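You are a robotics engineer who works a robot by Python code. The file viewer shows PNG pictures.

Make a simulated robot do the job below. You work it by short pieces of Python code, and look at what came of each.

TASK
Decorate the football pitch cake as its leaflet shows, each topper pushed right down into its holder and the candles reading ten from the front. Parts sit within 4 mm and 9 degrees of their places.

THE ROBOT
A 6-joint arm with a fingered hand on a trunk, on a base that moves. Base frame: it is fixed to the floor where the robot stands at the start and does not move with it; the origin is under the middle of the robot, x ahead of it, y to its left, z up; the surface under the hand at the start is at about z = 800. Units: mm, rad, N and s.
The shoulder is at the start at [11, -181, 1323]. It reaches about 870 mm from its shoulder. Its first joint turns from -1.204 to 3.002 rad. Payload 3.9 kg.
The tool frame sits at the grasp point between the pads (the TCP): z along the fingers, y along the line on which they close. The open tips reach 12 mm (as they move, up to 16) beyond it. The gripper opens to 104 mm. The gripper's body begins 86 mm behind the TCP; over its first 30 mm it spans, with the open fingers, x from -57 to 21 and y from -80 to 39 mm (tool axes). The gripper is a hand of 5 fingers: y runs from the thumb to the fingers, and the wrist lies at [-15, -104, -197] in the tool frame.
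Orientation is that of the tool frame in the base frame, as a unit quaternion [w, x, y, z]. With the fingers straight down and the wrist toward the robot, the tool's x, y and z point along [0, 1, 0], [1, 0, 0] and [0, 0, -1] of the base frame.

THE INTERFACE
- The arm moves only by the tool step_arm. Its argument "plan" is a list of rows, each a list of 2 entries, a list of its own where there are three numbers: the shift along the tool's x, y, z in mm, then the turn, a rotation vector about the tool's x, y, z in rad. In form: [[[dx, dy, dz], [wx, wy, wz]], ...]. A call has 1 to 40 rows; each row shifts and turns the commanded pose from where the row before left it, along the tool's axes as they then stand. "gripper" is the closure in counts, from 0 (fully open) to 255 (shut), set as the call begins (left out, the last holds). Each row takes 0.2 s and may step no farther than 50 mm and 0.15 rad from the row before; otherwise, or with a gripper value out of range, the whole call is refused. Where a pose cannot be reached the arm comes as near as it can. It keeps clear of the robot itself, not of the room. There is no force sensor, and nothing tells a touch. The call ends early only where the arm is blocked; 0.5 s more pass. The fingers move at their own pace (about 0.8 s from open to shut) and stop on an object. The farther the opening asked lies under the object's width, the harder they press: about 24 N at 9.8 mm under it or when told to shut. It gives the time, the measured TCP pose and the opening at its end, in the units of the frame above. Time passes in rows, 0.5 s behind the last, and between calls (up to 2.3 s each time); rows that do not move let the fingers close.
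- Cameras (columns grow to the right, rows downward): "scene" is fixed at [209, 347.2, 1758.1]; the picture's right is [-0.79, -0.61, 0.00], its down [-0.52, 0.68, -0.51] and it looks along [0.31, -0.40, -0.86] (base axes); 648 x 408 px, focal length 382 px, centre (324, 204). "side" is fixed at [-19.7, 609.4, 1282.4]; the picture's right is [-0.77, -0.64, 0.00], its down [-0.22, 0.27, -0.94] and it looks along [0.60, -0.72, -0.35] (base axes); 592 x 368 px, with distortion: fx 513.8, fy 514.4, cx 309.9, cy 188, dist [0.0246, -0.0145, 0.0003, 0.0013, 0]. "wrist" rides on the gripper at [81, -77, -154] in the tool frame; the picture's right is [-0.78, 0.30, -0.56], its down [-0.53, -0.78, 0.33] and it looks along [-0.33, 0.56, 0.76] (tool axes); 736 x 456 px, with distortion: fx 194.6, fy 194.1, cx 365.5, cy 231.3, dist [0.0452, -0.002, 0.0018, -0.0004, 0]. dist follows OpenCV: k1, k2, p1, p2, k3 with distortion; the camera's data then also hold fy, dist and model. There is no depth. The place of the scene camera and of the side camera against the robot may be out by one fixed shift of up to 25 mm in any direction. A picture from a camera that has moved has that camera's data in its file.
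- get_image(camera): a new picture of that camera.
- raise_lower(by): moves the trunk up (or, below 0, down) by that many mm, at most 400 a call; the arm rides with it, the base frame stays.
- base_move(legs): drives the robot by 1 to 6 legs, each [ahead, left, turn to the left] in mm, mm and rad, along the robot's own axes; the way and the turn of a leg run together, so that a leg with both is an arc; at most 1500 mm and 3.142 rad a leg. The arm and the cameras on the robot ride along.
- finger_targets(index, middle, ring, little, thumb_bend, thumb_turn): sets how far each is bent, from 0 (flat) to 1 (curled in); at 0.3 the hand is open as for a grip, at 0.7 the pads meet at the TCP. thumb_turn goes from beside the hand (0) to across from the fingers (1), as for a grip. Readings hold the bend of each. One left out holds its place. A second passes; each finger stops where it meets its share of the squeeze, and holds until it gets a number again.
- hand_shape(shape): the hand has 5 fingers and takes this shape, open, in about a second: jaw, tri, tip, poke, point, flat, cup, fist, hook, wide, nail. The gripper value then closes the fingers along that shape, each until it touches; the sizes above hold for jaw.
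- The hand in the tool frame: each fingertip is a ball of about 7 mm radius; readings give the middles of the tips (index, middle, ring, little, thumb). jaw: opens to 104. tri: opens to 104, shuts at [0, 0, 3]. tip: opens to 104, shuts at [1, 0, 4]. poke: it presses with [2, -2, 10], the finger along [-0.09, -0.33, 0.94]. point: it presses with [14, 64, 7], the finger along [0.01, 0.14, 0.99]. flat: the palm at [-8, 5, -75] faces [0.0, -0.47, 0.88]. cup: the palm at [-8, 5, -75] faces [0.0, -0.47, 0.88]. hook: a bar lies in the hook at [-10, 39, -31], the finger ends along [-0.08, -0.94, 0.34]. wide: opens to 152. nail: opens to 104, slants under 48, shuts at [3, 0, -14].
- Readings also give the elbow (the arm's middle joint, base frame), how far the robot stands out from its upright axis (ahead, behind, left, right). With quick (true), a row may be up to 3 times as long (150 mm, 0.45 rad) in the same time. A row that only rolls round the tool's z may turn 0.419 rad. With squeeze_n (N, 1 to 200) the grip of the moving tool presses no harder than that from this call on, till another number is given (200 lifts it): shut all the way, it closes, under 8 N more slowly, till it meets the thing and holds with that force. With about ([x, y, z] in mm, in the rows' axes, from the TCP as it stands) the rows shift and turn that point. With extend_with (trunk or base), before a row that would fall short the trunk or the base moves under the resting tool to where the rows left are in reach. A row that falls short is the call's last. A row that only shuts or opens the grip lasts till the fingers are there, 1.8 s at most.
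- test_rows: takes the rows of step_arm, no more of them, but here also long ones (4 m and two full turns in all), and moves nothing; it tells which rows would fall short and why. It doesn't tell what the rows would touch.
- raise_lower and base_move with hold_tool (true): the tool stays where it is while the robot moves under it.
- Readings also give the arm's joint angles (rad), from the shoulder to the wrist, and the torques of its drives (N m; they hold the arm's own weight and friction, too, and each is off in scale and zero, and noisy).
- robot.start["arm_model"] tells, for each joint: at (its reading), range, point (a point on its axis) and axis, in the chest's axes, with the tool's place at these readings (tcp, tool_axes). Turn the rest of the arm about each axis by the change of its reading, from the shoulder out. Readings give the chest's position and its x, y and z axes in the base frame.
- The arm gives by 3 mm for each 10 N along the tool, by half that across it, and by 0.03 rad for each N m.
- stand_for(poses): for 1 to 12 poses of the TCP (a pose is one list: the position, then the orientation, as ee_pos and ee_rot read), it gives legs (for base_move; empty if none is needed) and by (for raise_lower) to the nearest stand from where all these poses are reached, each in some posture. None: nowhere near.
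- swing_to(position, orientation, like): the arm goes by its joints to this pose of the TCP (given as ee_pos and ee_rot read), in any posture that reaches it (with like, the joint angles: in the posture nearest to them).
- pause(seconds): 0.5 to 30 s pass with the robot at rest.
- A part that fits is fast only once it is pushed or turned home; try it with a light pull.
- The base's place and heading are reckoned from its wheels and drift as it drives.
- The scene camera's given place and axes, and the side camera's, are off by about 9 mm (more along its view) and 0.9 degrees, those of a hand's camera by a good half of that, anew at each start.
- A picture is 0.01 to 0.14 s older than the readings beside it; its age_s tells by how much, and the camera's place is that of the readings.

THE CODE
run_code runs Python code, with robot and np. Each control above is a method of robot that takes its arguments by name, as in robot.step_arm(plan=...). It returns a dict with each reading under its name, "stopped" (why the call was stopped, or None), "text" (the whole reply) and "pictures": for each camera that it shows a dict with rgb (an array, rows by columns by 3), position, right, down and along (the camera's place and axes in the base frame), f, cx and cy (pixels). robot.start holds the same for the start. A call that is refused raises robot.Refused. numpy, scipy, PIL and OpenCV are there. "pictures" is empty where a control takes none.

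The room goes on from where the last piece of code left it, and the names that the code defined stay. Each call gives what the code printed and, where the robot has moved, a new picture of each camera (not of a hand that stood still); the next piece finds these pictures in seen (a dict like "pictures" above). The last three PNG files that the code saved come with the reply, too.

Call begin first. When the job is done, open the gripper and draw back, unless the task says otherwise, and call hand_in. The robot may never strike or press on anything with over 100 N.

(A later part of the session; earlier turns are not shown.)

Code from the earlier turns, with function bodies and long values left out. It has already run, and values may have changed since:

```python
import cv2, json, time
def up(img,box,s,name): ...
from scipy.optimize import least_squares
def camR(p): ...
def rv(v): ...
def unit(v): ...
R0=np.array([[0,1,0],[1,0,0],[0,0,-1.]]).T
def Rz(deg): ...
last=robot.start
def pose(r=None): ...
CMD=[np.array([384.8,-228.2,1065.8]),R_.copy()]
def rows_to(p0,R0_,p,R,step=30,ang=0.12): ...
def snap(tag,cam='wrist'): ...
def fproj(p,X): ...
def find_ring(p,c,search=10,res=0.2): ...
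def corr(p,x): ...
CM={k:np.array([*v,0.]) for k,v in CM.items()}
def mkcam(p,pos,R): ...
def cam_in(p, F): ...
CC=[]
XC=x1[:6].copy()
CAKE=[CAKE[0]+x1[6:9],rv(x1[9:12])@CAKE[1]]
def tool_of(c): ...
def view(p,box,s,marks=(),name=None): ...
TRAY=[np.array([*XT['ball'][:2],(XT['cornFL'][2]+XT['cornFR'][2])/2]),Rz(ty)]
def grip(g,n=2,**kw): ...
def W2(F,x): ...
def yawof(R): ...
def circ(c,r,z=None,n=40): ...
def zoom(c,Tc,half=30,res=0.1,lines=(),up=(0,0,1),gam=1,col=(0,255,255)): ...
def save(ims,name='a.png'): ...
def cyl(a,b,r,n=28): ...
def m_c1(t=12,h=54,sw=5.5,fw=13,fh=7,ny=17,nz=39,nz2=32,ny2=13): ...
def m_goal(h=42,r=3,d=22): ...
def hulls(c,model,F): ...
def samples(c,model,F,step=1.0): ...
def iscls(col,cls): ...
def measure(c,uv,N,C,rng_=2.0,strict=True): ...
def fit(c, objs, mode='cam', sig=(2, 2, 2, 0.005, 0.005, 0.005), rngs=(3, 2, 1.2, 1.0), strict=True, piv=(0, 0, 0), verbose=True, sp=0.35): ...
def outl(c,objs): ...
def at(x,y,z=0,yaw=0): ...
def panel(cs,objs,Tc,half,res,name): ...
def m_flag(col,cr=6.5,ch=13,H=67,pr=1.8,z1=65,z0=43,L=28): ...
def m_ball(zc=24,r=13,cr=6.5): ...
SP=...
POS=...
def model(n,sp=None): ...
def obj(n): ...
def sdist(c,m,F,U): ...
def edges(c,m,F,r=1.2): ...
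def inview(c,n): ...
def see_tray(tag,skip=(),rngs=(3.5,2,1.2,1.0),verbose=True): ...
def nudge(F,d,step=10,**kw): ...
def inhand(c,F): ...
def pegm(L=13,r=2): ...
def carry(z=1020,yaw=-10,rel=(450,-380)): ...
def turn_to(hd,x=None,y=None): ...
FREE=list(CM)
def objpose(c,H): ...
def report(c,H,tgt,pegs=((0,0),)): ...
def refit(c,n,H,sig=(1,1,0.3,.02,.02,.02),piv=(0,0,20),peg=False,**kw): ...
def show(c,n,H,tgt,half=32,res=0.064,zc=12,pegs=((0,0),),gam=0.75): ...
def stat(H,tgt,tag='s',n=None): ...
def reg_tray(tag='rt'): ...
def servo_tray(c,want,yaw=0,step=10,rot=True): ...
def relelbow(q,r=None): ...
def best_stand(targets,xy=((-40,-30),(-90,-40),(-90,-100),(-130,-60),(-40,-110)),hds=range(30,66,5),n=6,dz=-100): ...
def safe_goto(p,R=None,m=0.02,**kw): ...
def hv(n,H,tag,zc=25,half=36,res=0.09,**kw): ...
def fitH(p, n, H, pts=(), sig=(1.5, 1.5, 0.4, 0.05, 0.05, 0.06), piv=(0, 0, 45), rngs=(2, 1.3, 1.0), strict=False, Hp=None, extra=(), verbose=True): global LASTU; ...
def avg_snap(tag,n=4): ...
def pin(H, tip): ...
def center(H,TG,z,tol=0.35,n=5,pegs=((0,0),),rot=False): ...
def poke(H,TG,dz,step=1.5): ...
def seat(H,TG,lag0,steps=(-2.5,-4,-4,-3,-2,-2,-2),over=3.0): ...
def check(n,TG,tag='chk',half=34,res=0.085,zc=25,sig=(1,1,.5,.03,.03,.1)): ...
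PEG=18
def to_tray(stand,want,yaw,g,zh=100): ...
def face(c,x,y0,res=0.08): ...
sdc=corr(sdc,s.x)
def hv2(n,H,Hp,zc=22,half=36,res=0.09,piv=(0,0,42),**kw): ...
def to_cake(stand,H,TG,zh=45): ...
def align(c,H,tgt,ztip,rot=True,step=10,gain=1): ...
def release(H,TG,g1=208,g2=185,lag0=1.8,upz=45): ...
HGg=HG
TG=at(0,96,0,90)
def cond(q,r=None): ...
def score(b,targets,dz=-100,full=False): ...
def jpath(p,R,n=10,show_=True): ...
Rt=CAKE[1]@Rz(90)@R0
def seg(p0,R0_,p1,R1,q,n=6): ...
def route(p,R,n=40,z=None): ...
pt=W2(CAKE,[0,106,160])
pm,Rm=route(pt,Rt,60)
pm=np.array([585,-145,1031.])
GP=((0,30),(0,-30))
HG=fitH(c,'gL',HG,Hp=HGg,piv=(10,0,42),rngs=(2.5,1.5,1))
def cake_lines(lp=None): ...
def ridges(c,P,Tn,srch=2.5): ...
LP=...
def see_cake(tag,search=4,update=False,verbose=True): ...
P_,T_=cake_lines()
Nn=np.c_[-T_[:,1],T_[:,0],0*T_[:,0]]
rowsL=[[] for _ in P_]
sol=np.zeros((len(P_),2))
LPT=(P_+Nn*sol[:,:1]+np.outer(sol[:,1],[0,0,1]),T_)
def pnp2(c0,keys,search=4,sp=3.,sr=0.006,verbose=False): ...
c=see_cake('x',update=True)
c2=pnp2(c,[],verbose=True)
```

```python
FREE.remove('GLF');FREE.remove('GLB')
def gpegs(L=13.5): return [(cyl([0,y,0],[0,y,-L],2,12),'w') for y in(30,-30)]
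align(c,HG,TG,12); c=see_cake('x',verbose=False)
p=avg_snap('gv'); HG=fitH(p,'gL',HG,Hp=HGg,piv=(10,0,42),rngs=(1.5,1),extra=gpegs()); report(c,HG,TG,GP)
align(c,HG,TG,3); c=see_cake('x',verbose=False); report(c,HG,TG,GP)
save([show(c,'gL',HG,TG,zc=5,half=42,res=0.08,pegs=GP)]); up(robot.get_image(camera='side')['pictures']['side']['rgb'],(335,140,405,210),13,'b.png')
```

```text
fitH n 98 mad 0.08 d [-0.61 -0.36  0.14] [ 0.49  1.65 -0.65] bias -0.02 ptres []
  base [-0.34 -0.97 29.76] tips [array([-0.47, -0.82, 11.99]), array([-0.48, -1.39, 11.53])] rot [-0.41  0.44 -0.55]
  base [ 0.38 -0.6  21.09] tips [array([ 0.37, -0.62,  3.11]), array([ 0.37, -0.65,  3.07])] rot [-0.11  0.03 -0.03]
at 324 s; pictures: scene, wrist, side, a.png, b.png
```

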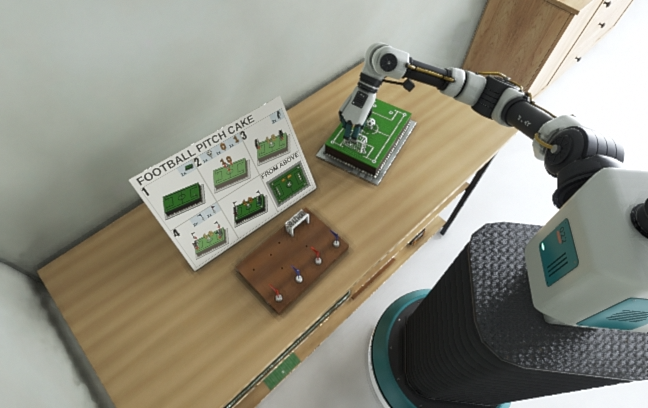

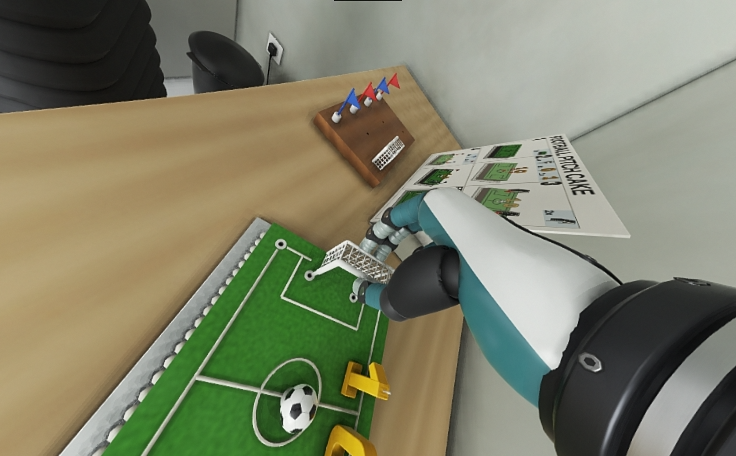

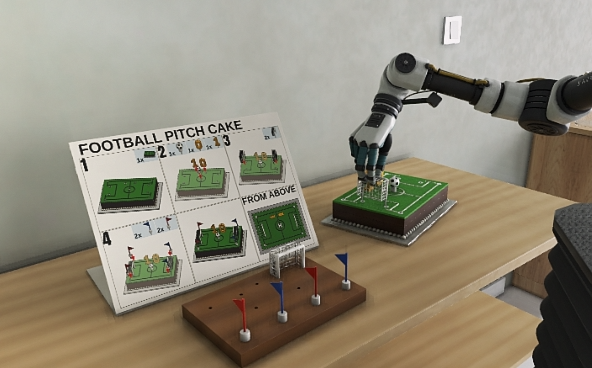

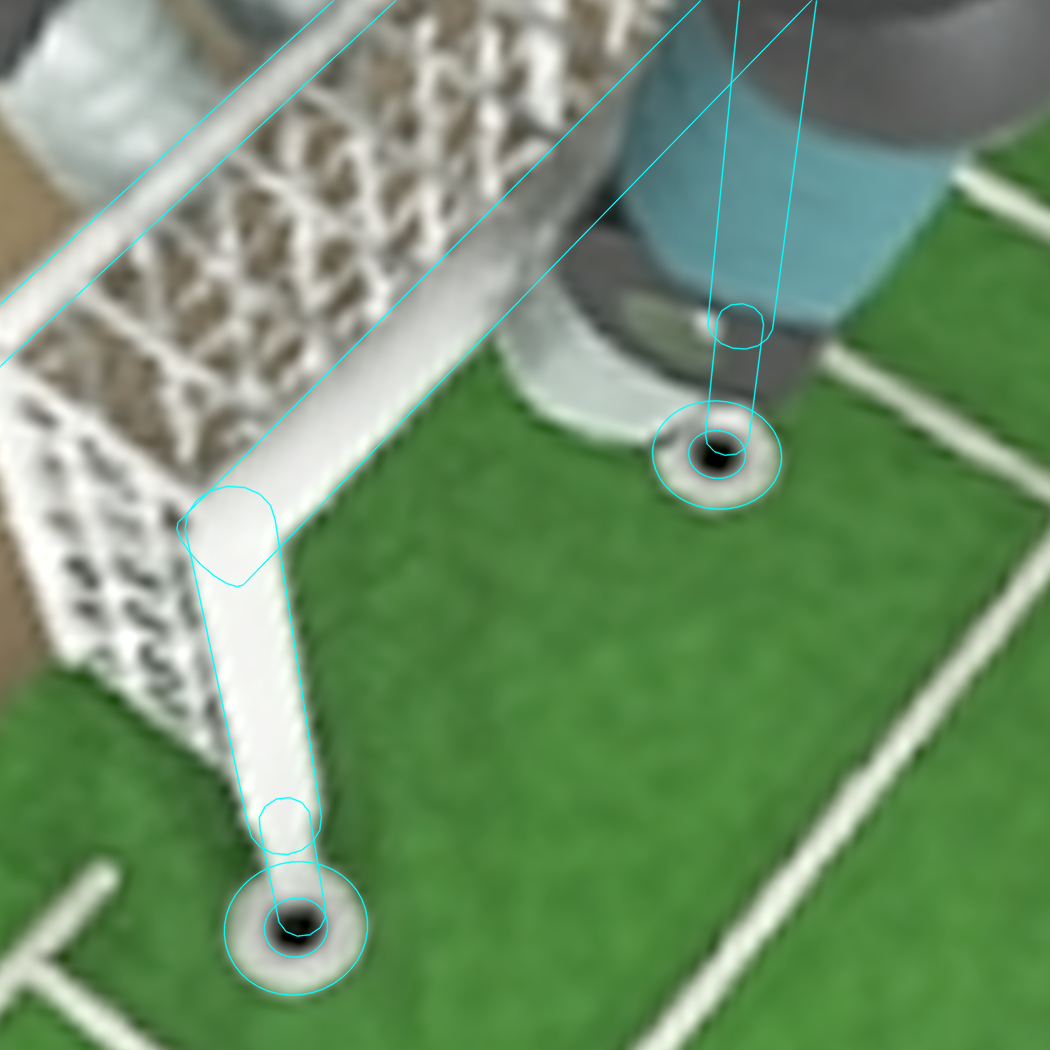

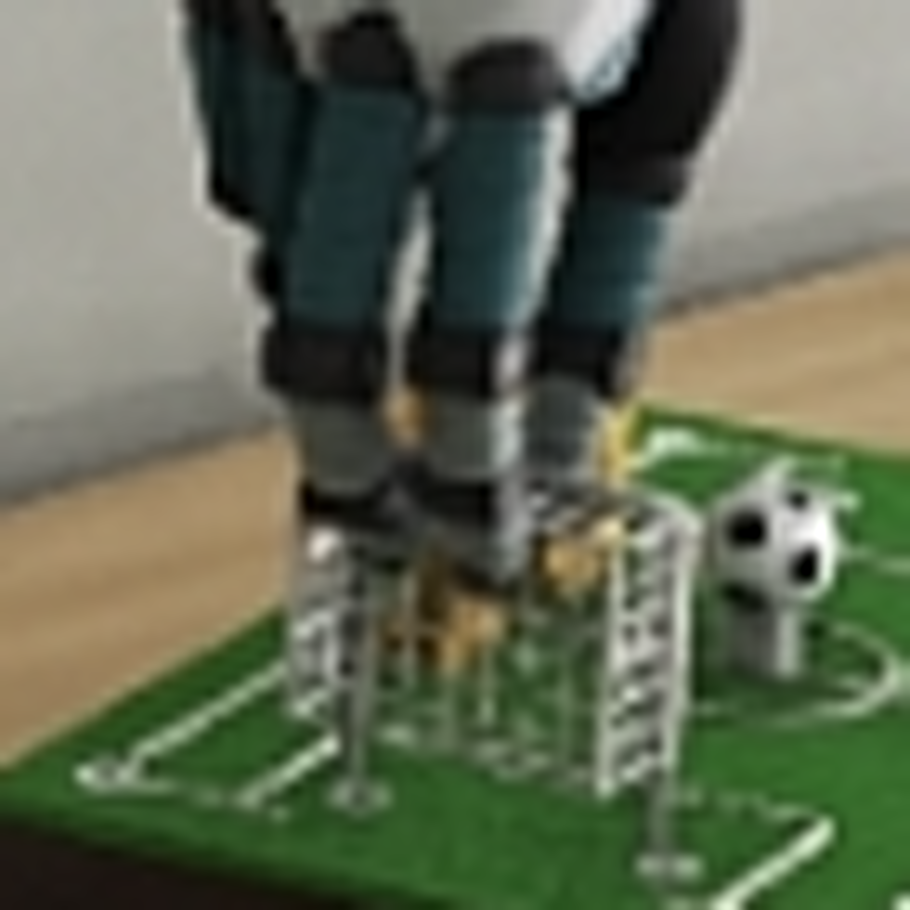

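```python
def side_avg(n=5):
    ps=[robot.get_image(camera='side')['pictures']['side'] for i in range(n)]; p=dict(ps[0]); p['rgb']=np.mean([q['rgb'] for q in ps],0).round().astype(np.uint8); p['tag']='side'; return p
# register side camera on the start picture (empty cake)
s0=cam_in(mkcam(sdc,W2(TRAY,sdc['position']),TRAY[1]@camR(sdc)),CAKE)
im=view(s0,(325,165,455,215),12,[(fproj(s0,np.array(list(CM.values()))),(255,0,0),3)],'a.png')
```

```text
at 324 s; pictures: a.png
```

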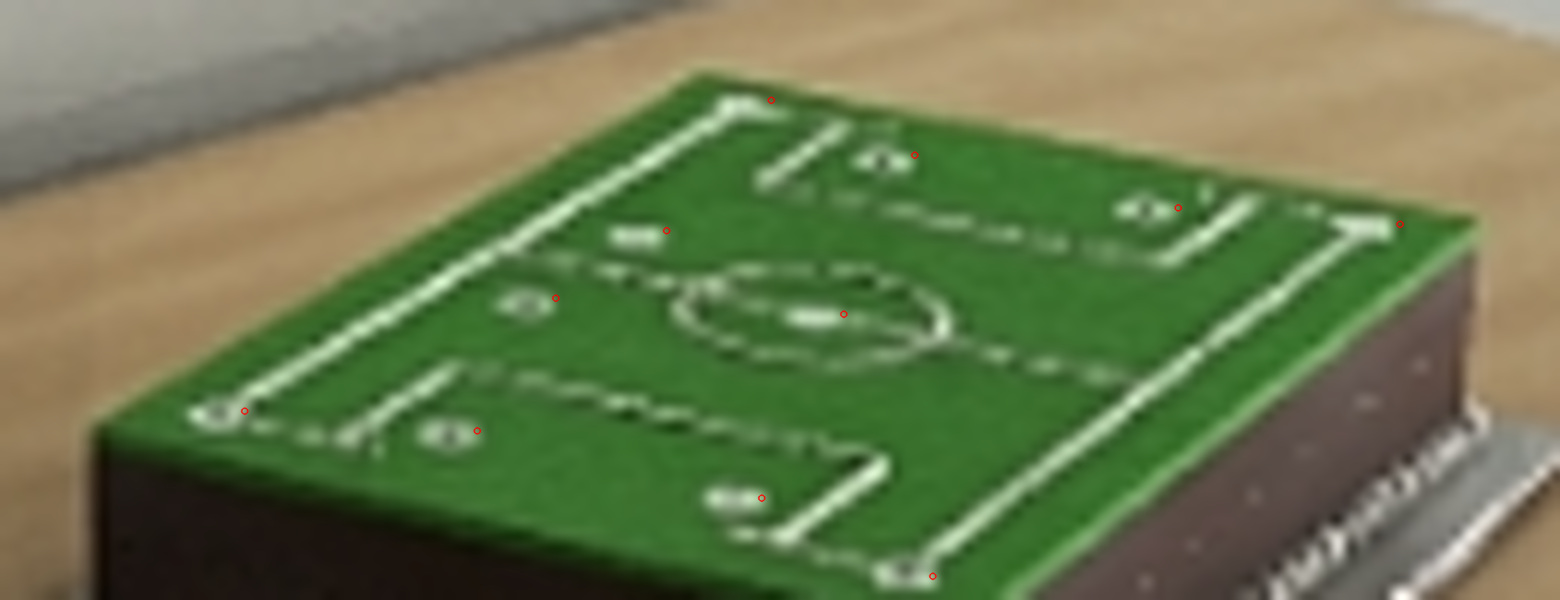

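```python
px=dict(BR=(741,105),GRB=(884,160),GRF=(1147,210),FR=(1366,225),C0=(637,237),C1=(526,304),C=(815,317),BL=(219,414),GLB=(449,435),GLF=(734,498),FL=(904,574))
U_=np.array([((u+.5)/12-.5+325,(v+.5)/12-.5+165) for u,v in px.values()]); X_=np.array([CM[k] for k in px])
s=least_squares(lambda x:np.r_[(fproj(corr(s0,x),X_)-U_).ravel()/0.1,x[:3]/15,x[3:]/0.02],np.zeros(6),x_scale=[1,1,1,.001,.001,.001]); SIDE=corr(s0,s.x); print(0.1*s.fun[:-6].std())
def side_show(objs,Tc,half=45,res=0.1,lines=()):
    p=side_avg(); sc2=dict(SIDE); sc2['rgb']=p['rgb']
    return np.hstack([zoom(sc2,Tc,half,res,outl(sc2,objs)+list(lines),gam=0.85)[0],zoom(sc2,Tc,half,res,gam=.85)[0]])
F=objpose(c,HG)
save([side_show([(model('gL')+gpegs(18),F)],[0,100,25],lines=[circ([x,96,0],6) for x in(30,-30)])])
```

```text
0.07268613237723383
at 324 s; pictures: a.png
```

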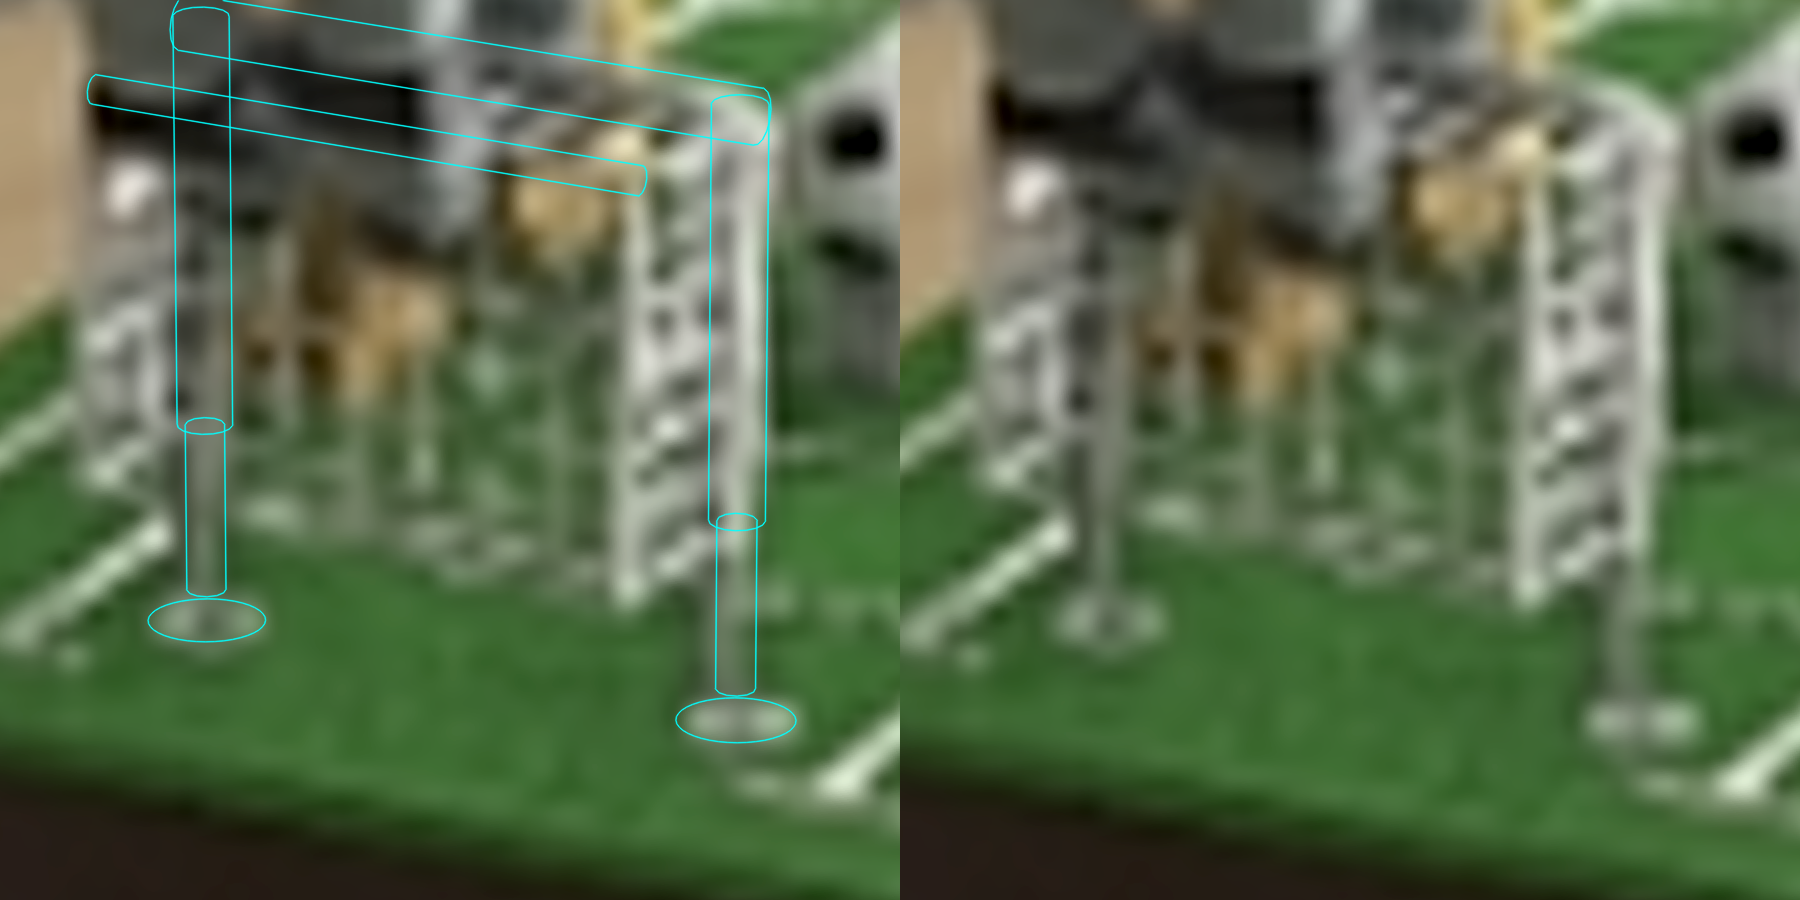

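```python
def tilt_pin(H,c,dcake,piv=(10,0,42)):
    # rotate H about the grip so that the tip moves by dcake (cake frame)
    t,R=tool_of(c); d=R.T@np.array(dcake,float); P0=W2(H,piv); r=W2(H,[piv[0],0,-PEG])-P0
    dR=rv(np.cross(r,d)/(r@r)); return [P0+dR@(H[0]-P0),dR@H[1]]
HG=tilt_pin(HG,c,[0.65,0.65,0]); report(c,HG,TG,GP)
c=center(HG,TG,3,pegs=GP,rot=True,n=4); lag0=tool_of(c)[0][2]-(CMD[0][2]-CAKE[0][2]); print('lag0',lag0); ims=[]
for dz in(-2.2,-1.8,-1.8):
    c,lag=poke(HG,TG,dz); ims+=[show(c,'gL',HG,TG,zc=0,half=36,res=0.12,pegs=GP)]
    if lag>lag0+2: break
save(ims)
```

```text
base [ 0.84 -0.14 20.98] tips [array([1.02, 0.03, 2.68]), array([1.02, 0.  , 3.29])] rot [ 0.51 -0.59 -0.03]
   err [0.25 0.82 1.79]
   err [0.3  0.37 2.97]
   err [ 0.25 -0.12  3.5 ]
  base [ 0.21 -0.21 21.5 ] tips [array([ 0.25, -0.1 ,  3.45]), array([ 0.25, -0.15,  3.56])] rot [ 0.26 -0.11 -0.04]
lag0 0.9448365362807749
tip [-0.44  0.45  1.9 ] lag 1.5 tq [12.78  3.65  0.61] 23.5
tip [-0.62 -0.1  -0.51] lag 0.9 tq [12.86  3.57  0.56] 23.5
tip [ 0.08  0.04 -2.72] lag 0.5 tq [13.46  3.9   0.63] 22.4
at 327 s; pictures: scene, wrist, side, a.png
```

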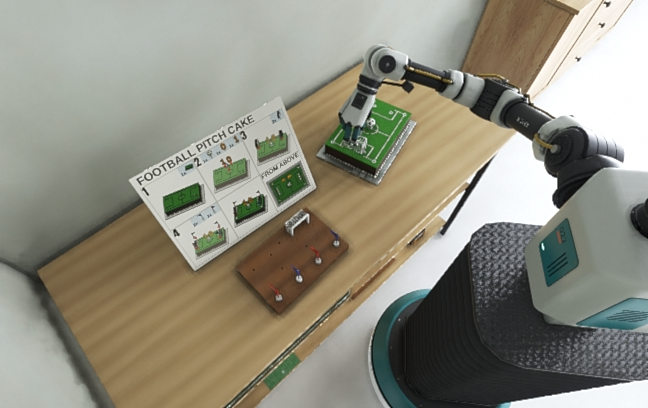

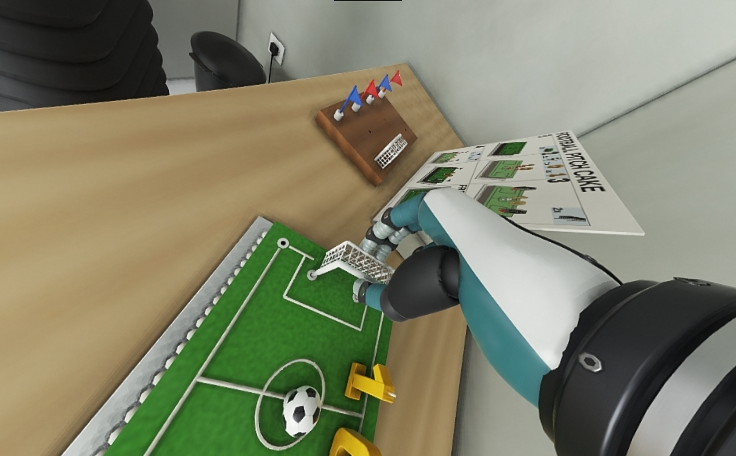

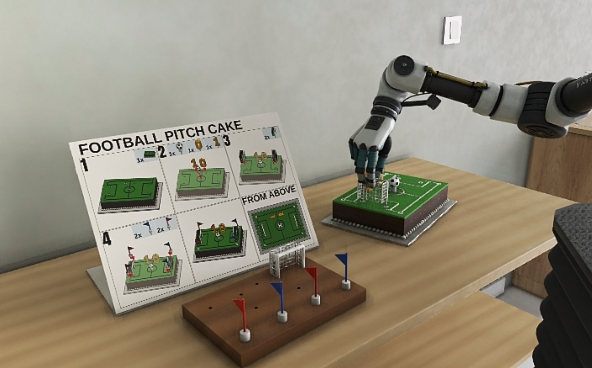

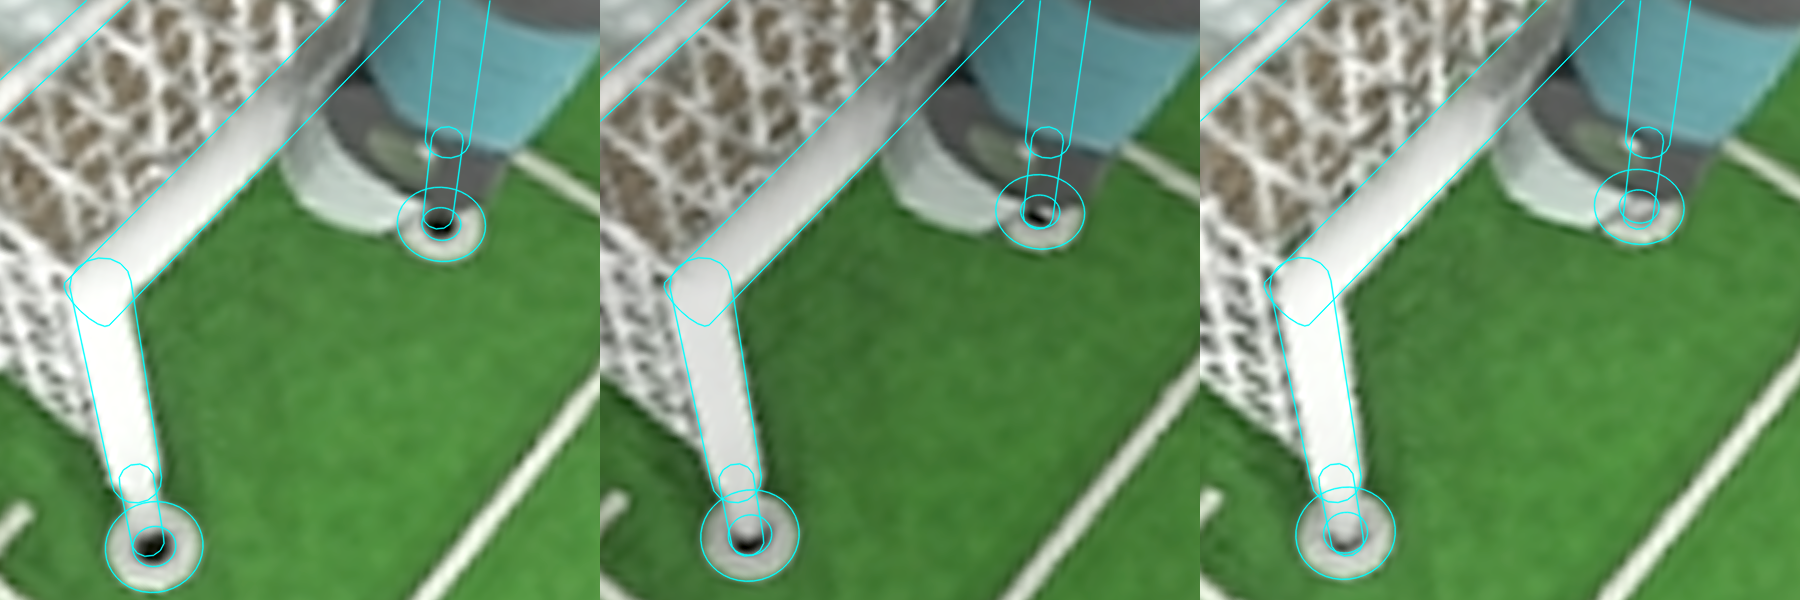

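```python
c,lag=poke(HG,TG,-2); print(last['fingertips'])
H2=fitH(c,'gL',HG,Hp=HG,piv=(10,0,42),rngs=(2,1.3,1),sig=(1,1,1.5,.05,.05,.05)); report(c,H2,TG,GP)
save([show(c,'gL',HG,TG,zc=15,half=46,res=0.09,pegs=GP)])
save([side_show([(model('gL')+gpegs(18),objpose(c,HG))],[0,100,25],lines=[circ([x,96,0],6) for x in(30,-30)])],'b.png')
```

```text
tip [ 0.02  0.54 -4.22] lag 1.0 tq [13.82  3.74  0.46] 23.2
[[8.1, 17.7, 4.6], [-8.9, 19.0, 3.3], [-24.5, -4.6, -64.8], [-36.6, -4.6, -71.0], [0.7, -18.5, 2.8]]
fitH n 83 mad 0.08 d [-0.42 -0.04  0.25] [ 0.72  0.72 -0.16] bias -0.00 ptres []
  base [-0.09 -0.1  13.67] tips [array([-0.3 , -0.33, -3.98]), array([-0.3 , -0.16, -4.68])] rot [-0.46  0.66  0.16]
at 328 s; pictures: scene, wrist, side, a.png, b.png
```

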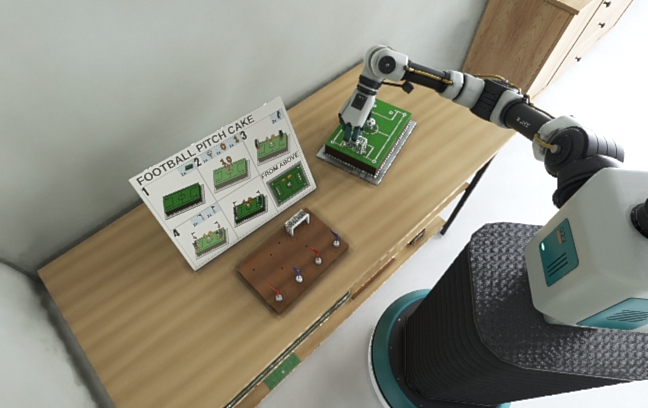

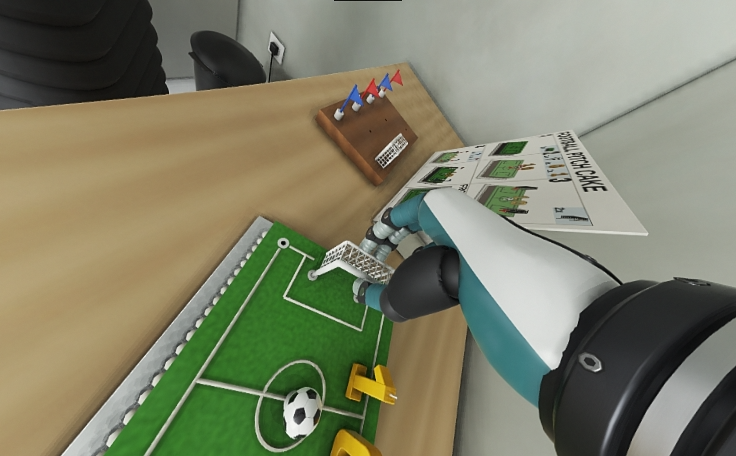

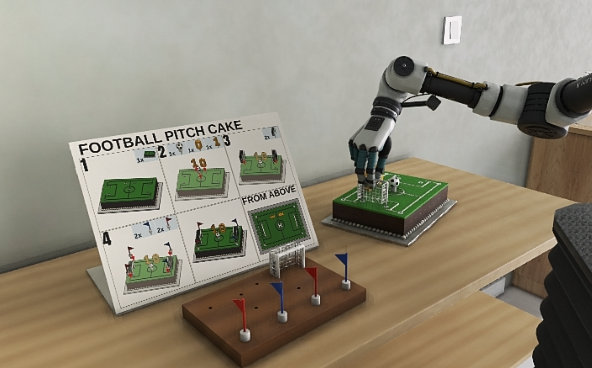

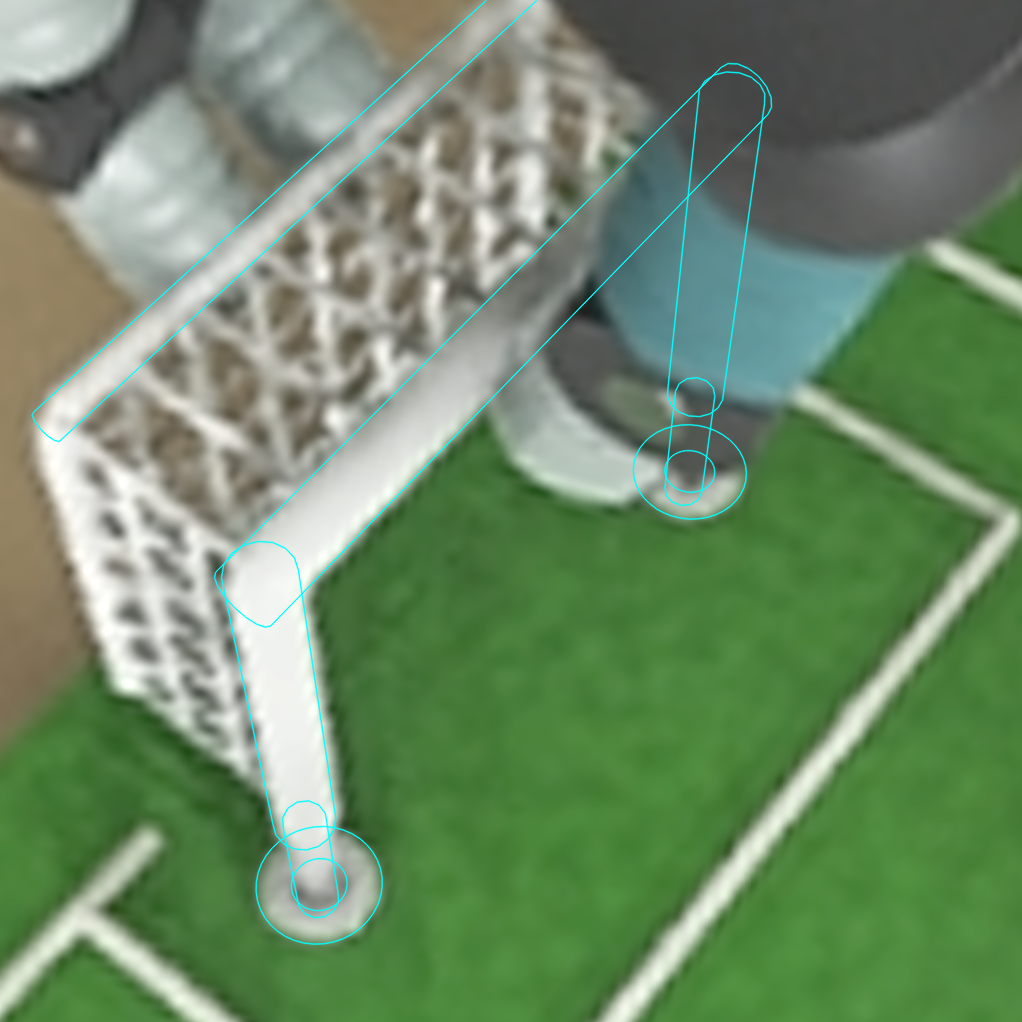

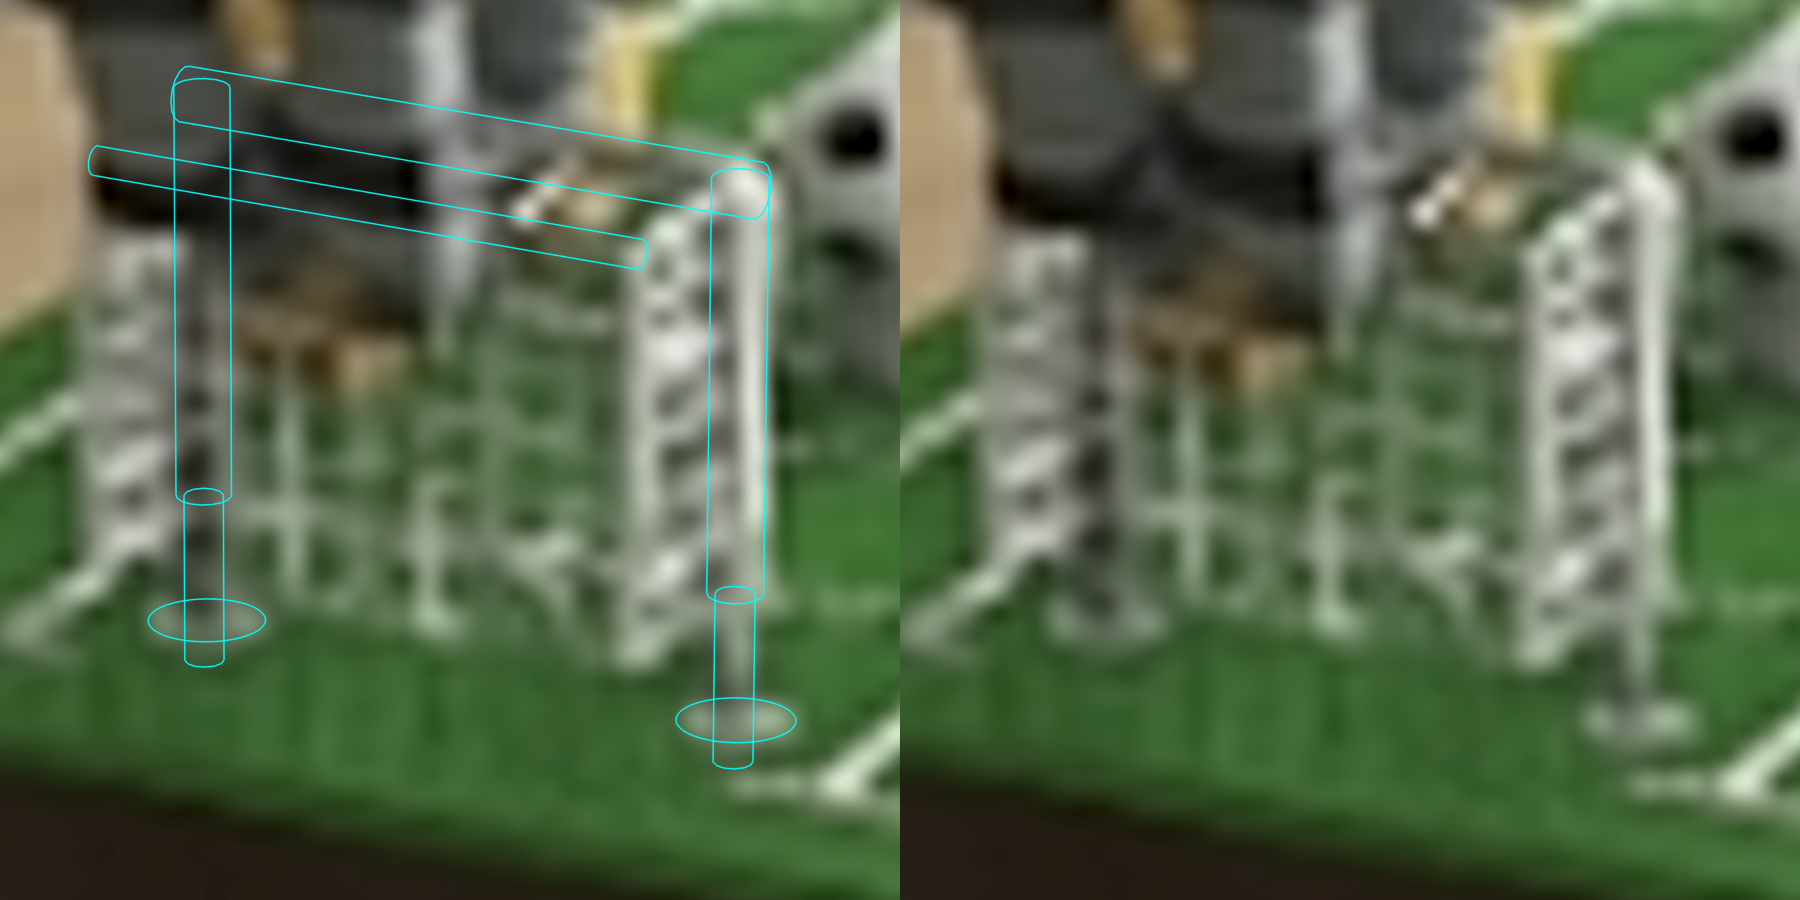

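```python
HG=H2
c=seat(HG,TG,1.0,steps=(-3,-4,-3,-2,-2,-2,-2,-1.5),over=3.0)
i0_=show(c,'gL',HG,TG,zc=20,half=46,res=0.11,pegs=GP)
release(HG,TG,g1=178,g2=155,lag0=1.2,upz=50)
i1=check('gL',TG,half=46,res=0.11,sig=(1,1,.7,.02,.03,.03)); save([i0_,i1])
save([side_show([(model('gL'),TG)],[0,100,25])],'b.png')
```

```text
tip [-0.5  -0.78 -7.  ] lag 1.3 tq [12.64  3.68  0.67] 23.4
tip [ -0.58  -0.28 -12.14] lag 0.2 tq [14.39  3.89  0.47] 23.4
tip [ -0.12  -0.65 -14.43] lag 0.9 tq [14.09  3.78  0.41] 23.4
tip [ -0.69  -0.27 -16.47] lag 0.9 tq [12.91  4.21  0.63] 23.4
tip [ -0.14  -0.06 -18.28] lag 1.1 tq [13.39  3.66  0.44] 23.4
tip [ -0.16  -0.03 -18.83] lag 2.5 tq [10.88  3.32  0.2 ] 23.6
tip [  0.08  -0.11 -19.6 ] lag 3.8 tq [9.77 3.05 0.07] 24.0
tip [  0.1    0.07 -20.46] lag 4.4 tq [ 8.84  2.9  -0.07] 24.0
tip [  0.1   -0.42 -19.91] lag 1.7 tq [11.25  3.64  0.24] 23.6
open 30.5 tips [[8.7, 23.2, 3.7], [-9.0, 22.2, 3.5], [-24.8, -5.9, -57.4], [-35.9, -9.3, -63.3], [-0.3, -22.8, 2.6]] bend [0.58, 0.58, 0.96, 0.97, 0.59, 1.0]
open 39.4 tips [[8.8, 27.4, 3.7], [-8.7, 27.3, 4.1], [-24.2, -7.4, -55.9], [-35.6, -8.4, -61.5], [-1.4, -27.7, 3.5]] bend [0.54, 0.54, 0.95, 0.96, 0.55, 1.0]
at [ 562.8 -283.9  948.2] err [ 0.96  0.27 -0.06] rot [-0.02 -0.1  -0.01] open 39.9 q [ 0.36  1.12  1.61  1.7  -1.53 -1.  ] 
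fit n 115 mad 0.09 d [-1.36 -2.08 -0.22] [-2.72  1.44  0.18] bias 0.23
gL offset [-1.36 -2.08 -0.22] rot [-2.72  1.44  0.18]
at 338 s; pictures: scene, wrist, side, a.png, b.png
```

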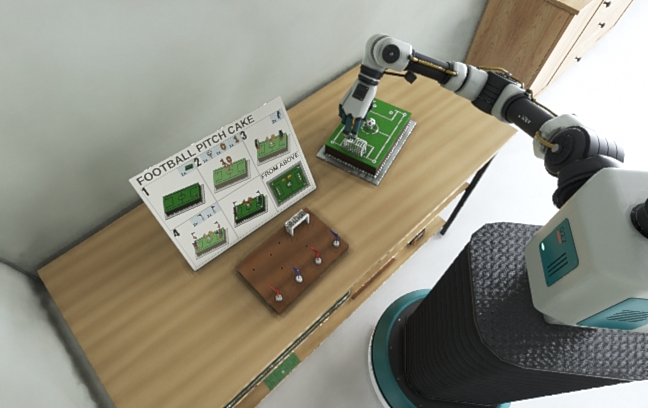

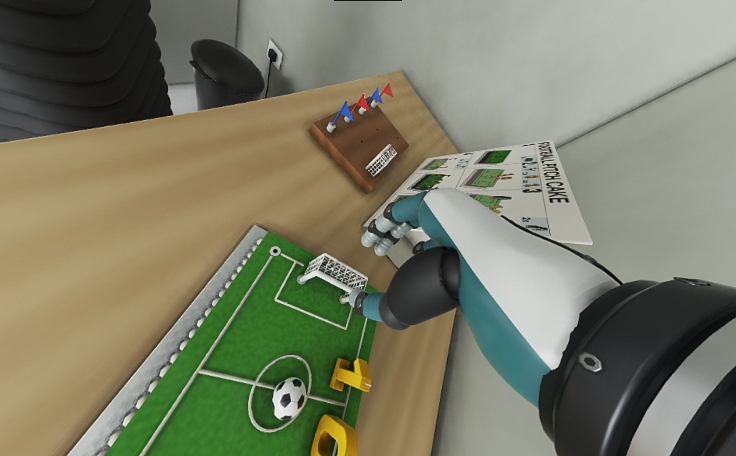

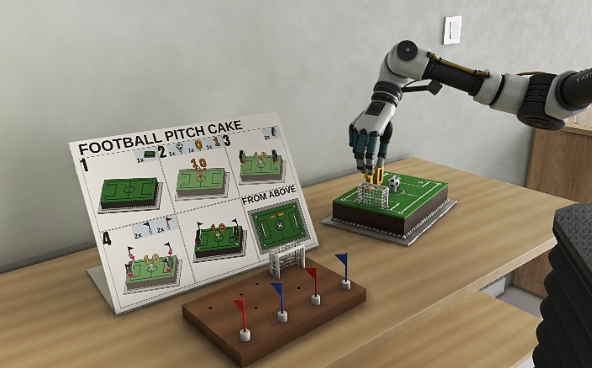

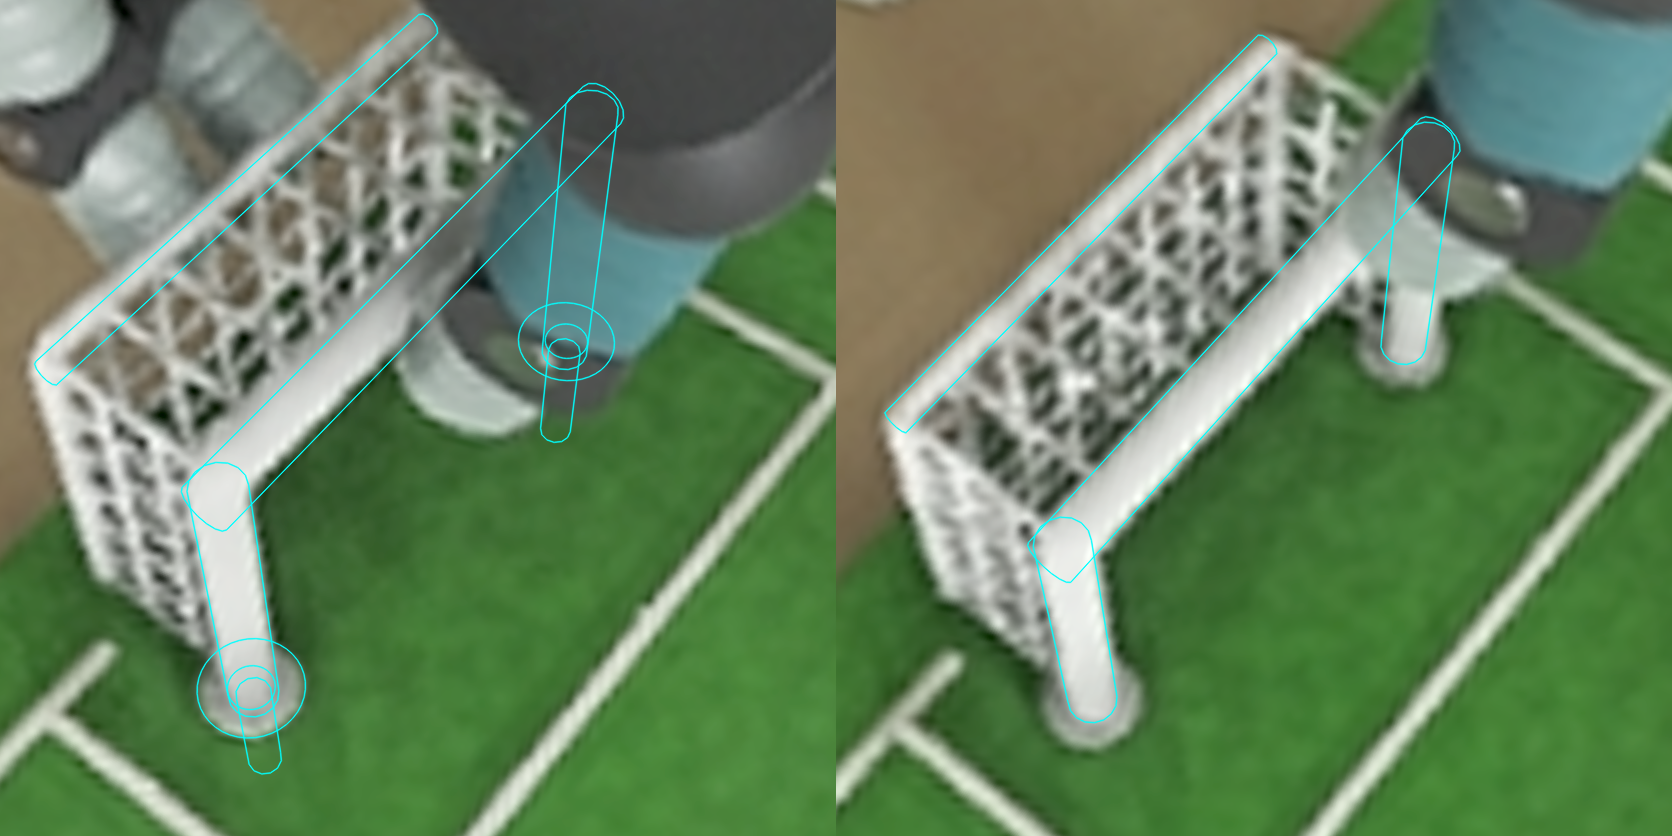

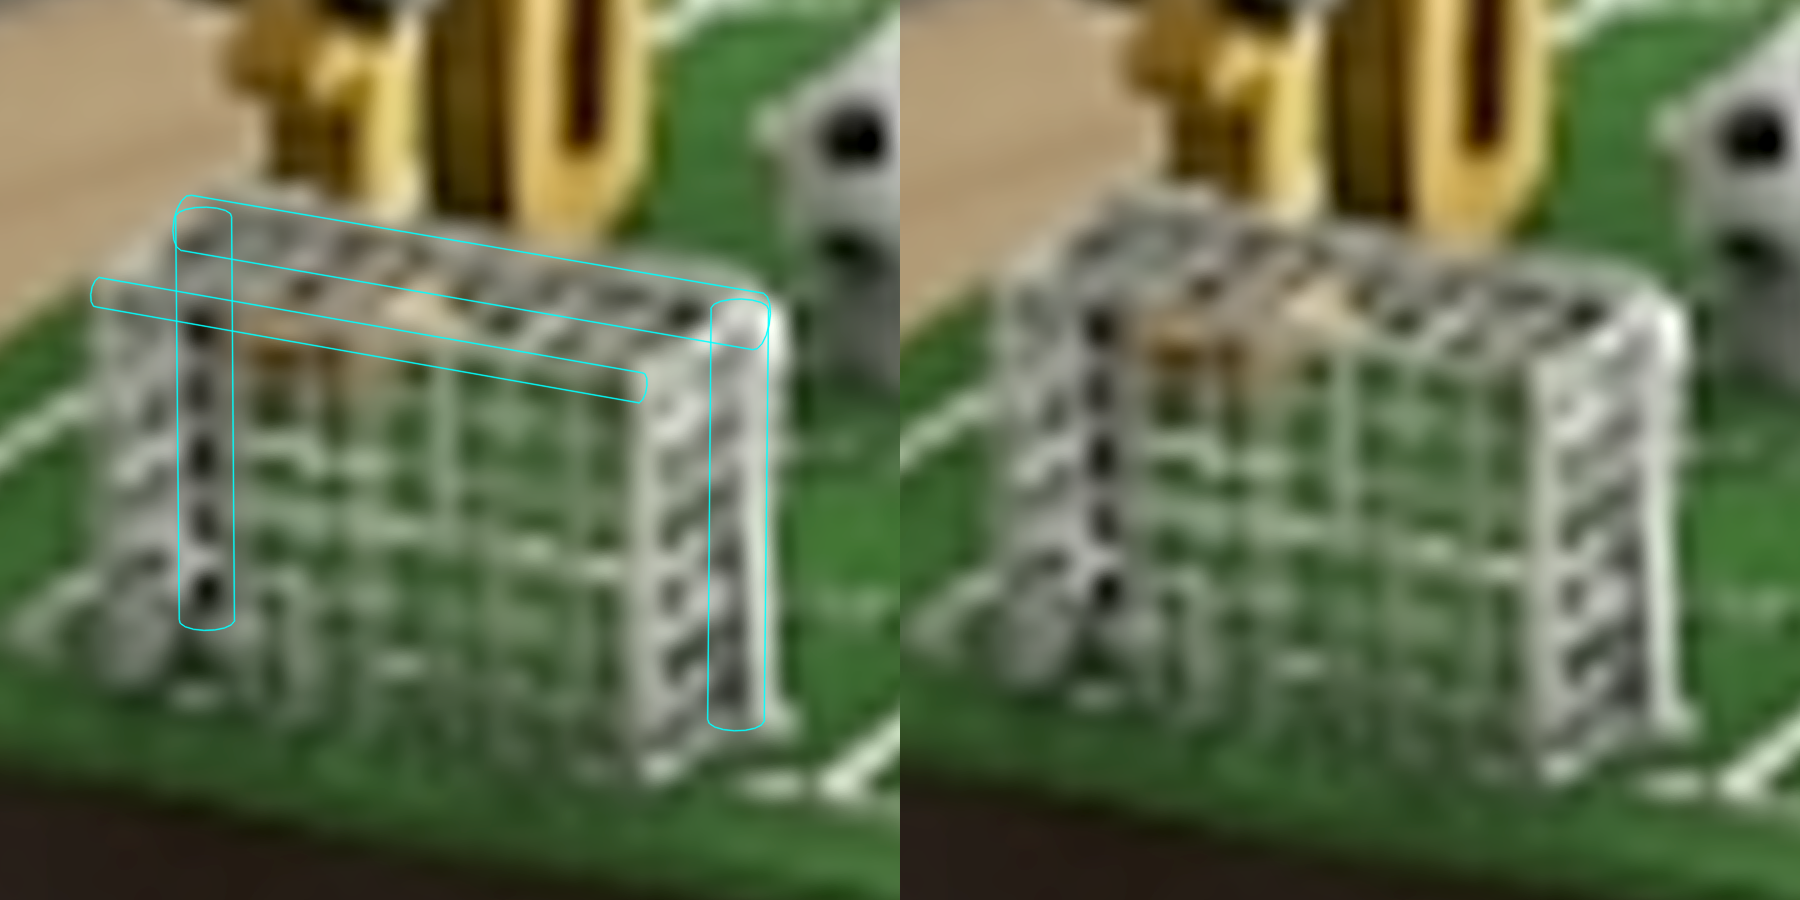

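```python
import inspect
print(pose())
```

```text
(array([ 562.8, -283.9,  948.2]), array([[-1.  , -0.07,  0.02],
       [-0.07,  1.  ,  0.03],
       [-0.02,  0.03, -1.  ]]))
at 338 s; pictures: none, as the robot has not moved
```

```python
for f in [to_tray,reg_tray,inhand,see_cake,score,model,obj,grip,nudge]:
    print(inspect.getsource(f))
print(POS,SP if len(str(SP))<800 else '')
ims=[robot.get_image(camera=k) for k in ('scene','side','wrist')]
print(type(ims[0]), ims[0].keys())
from PIL import Image
for k,i in zip(('scene','side','wrist'),ims):
    rgb=i['pictures'][k]['rgb'] if 'pictures' in i else i['rgb']
    Image.fromarray(rgb).resize((rgb.shape[1]*2,rgb.shape[0]*2),Image.LANCZOS).save(k+'_v.png')
```

```text
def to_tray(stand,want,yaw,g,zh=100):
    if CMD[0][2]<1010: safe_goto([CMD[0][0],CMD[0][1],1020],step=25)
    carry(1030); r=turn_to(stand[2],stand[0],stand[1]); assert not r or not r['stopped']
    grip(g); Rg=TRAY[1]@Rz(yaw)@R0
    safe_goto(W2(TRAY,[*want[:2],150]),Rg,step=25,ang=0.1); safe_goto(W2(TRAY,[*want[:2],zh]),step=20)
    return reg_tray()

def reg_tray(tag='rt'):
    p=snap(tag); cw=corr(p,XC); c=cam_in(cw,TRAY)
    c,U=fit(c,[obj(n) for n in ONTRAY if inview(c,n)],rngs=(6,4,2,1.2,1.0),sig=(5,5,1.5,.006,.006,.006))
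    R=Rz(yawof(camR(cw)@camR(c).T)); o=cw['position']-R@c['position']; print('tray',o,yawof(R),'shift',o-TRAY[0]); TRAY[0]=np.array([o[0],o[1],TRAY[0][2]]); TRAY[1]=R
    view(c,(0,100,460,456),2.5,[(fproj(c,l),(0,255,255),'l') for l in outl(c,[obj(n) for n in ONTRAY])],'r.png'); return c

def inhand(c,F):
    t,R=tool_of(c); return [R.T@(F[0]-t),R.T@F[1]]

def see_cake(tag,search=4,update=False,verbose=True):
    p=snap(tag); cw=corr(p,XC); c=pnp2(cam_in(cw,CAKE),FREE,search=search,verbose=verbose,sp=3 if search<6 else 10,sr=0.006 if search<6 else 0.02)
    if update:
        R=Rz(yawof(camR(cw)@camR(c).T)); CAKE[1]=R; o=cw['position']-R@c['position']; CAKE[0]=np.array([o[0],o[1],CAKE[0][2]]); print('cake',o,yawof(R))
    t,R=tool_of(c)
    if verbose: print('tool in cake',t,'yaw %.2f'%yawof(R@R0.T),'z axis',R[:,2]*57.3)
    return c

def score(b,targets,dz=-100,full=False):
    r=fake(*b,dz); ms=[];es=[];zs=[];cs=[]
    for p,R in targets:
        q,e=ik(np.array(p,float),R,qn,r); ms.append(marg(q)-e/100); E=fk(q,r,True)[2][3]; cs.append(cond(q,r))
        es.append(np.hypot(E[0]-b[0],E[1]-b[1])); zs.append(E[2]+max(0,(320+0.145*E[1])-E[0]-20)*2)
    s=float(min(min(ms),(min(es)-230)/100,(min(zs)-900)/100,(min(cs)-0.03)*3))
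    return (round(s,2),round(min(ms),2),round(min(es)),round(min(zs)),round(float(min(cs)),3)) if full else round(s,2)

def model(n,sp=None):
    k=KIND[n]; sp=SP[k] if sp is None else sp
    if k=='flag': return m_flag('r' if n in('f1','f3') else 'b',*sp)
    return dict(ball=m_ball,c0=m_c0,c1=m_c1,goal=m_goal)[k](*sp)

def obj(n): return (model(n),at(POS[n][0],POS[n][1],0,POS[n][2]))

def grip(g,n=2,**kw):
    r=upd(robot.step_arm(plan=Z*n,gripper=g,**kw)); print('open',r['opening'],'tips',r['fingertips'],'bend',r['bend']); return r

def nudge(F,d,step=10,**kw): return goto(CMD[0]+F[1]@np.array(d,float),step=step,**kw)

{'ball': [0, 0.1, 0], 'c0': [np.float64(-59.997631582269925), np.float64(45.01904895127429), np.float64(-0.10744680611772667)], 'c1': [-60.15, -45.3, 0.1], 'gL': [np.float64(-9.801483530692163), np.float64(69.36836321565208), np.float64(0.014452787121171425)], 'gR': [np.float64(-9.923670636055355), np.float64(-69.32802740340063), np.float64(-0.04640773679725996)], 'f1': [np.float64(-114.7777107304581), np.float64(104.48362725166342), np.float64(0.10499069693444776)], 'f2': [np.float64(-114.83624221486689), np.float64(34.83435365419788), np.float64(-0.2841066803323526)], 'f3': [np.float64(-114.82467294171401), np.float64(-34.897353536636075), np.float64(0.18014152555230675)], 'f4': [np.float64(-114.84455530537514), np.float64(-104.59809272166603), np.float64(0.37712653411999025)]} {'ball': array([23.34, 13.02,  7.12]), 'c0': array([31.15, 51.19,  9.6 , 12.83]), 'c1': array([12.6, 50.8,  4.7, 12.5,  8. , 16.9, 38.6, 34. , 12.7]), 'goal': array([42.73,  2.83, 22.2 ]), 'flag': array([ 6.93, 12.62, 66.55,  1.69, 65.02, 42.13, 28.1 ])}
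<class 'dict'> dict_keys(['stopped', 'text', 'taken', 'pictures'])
at 338 s; pictures: scene_v.png, side_v.png, wrist_v.png
```

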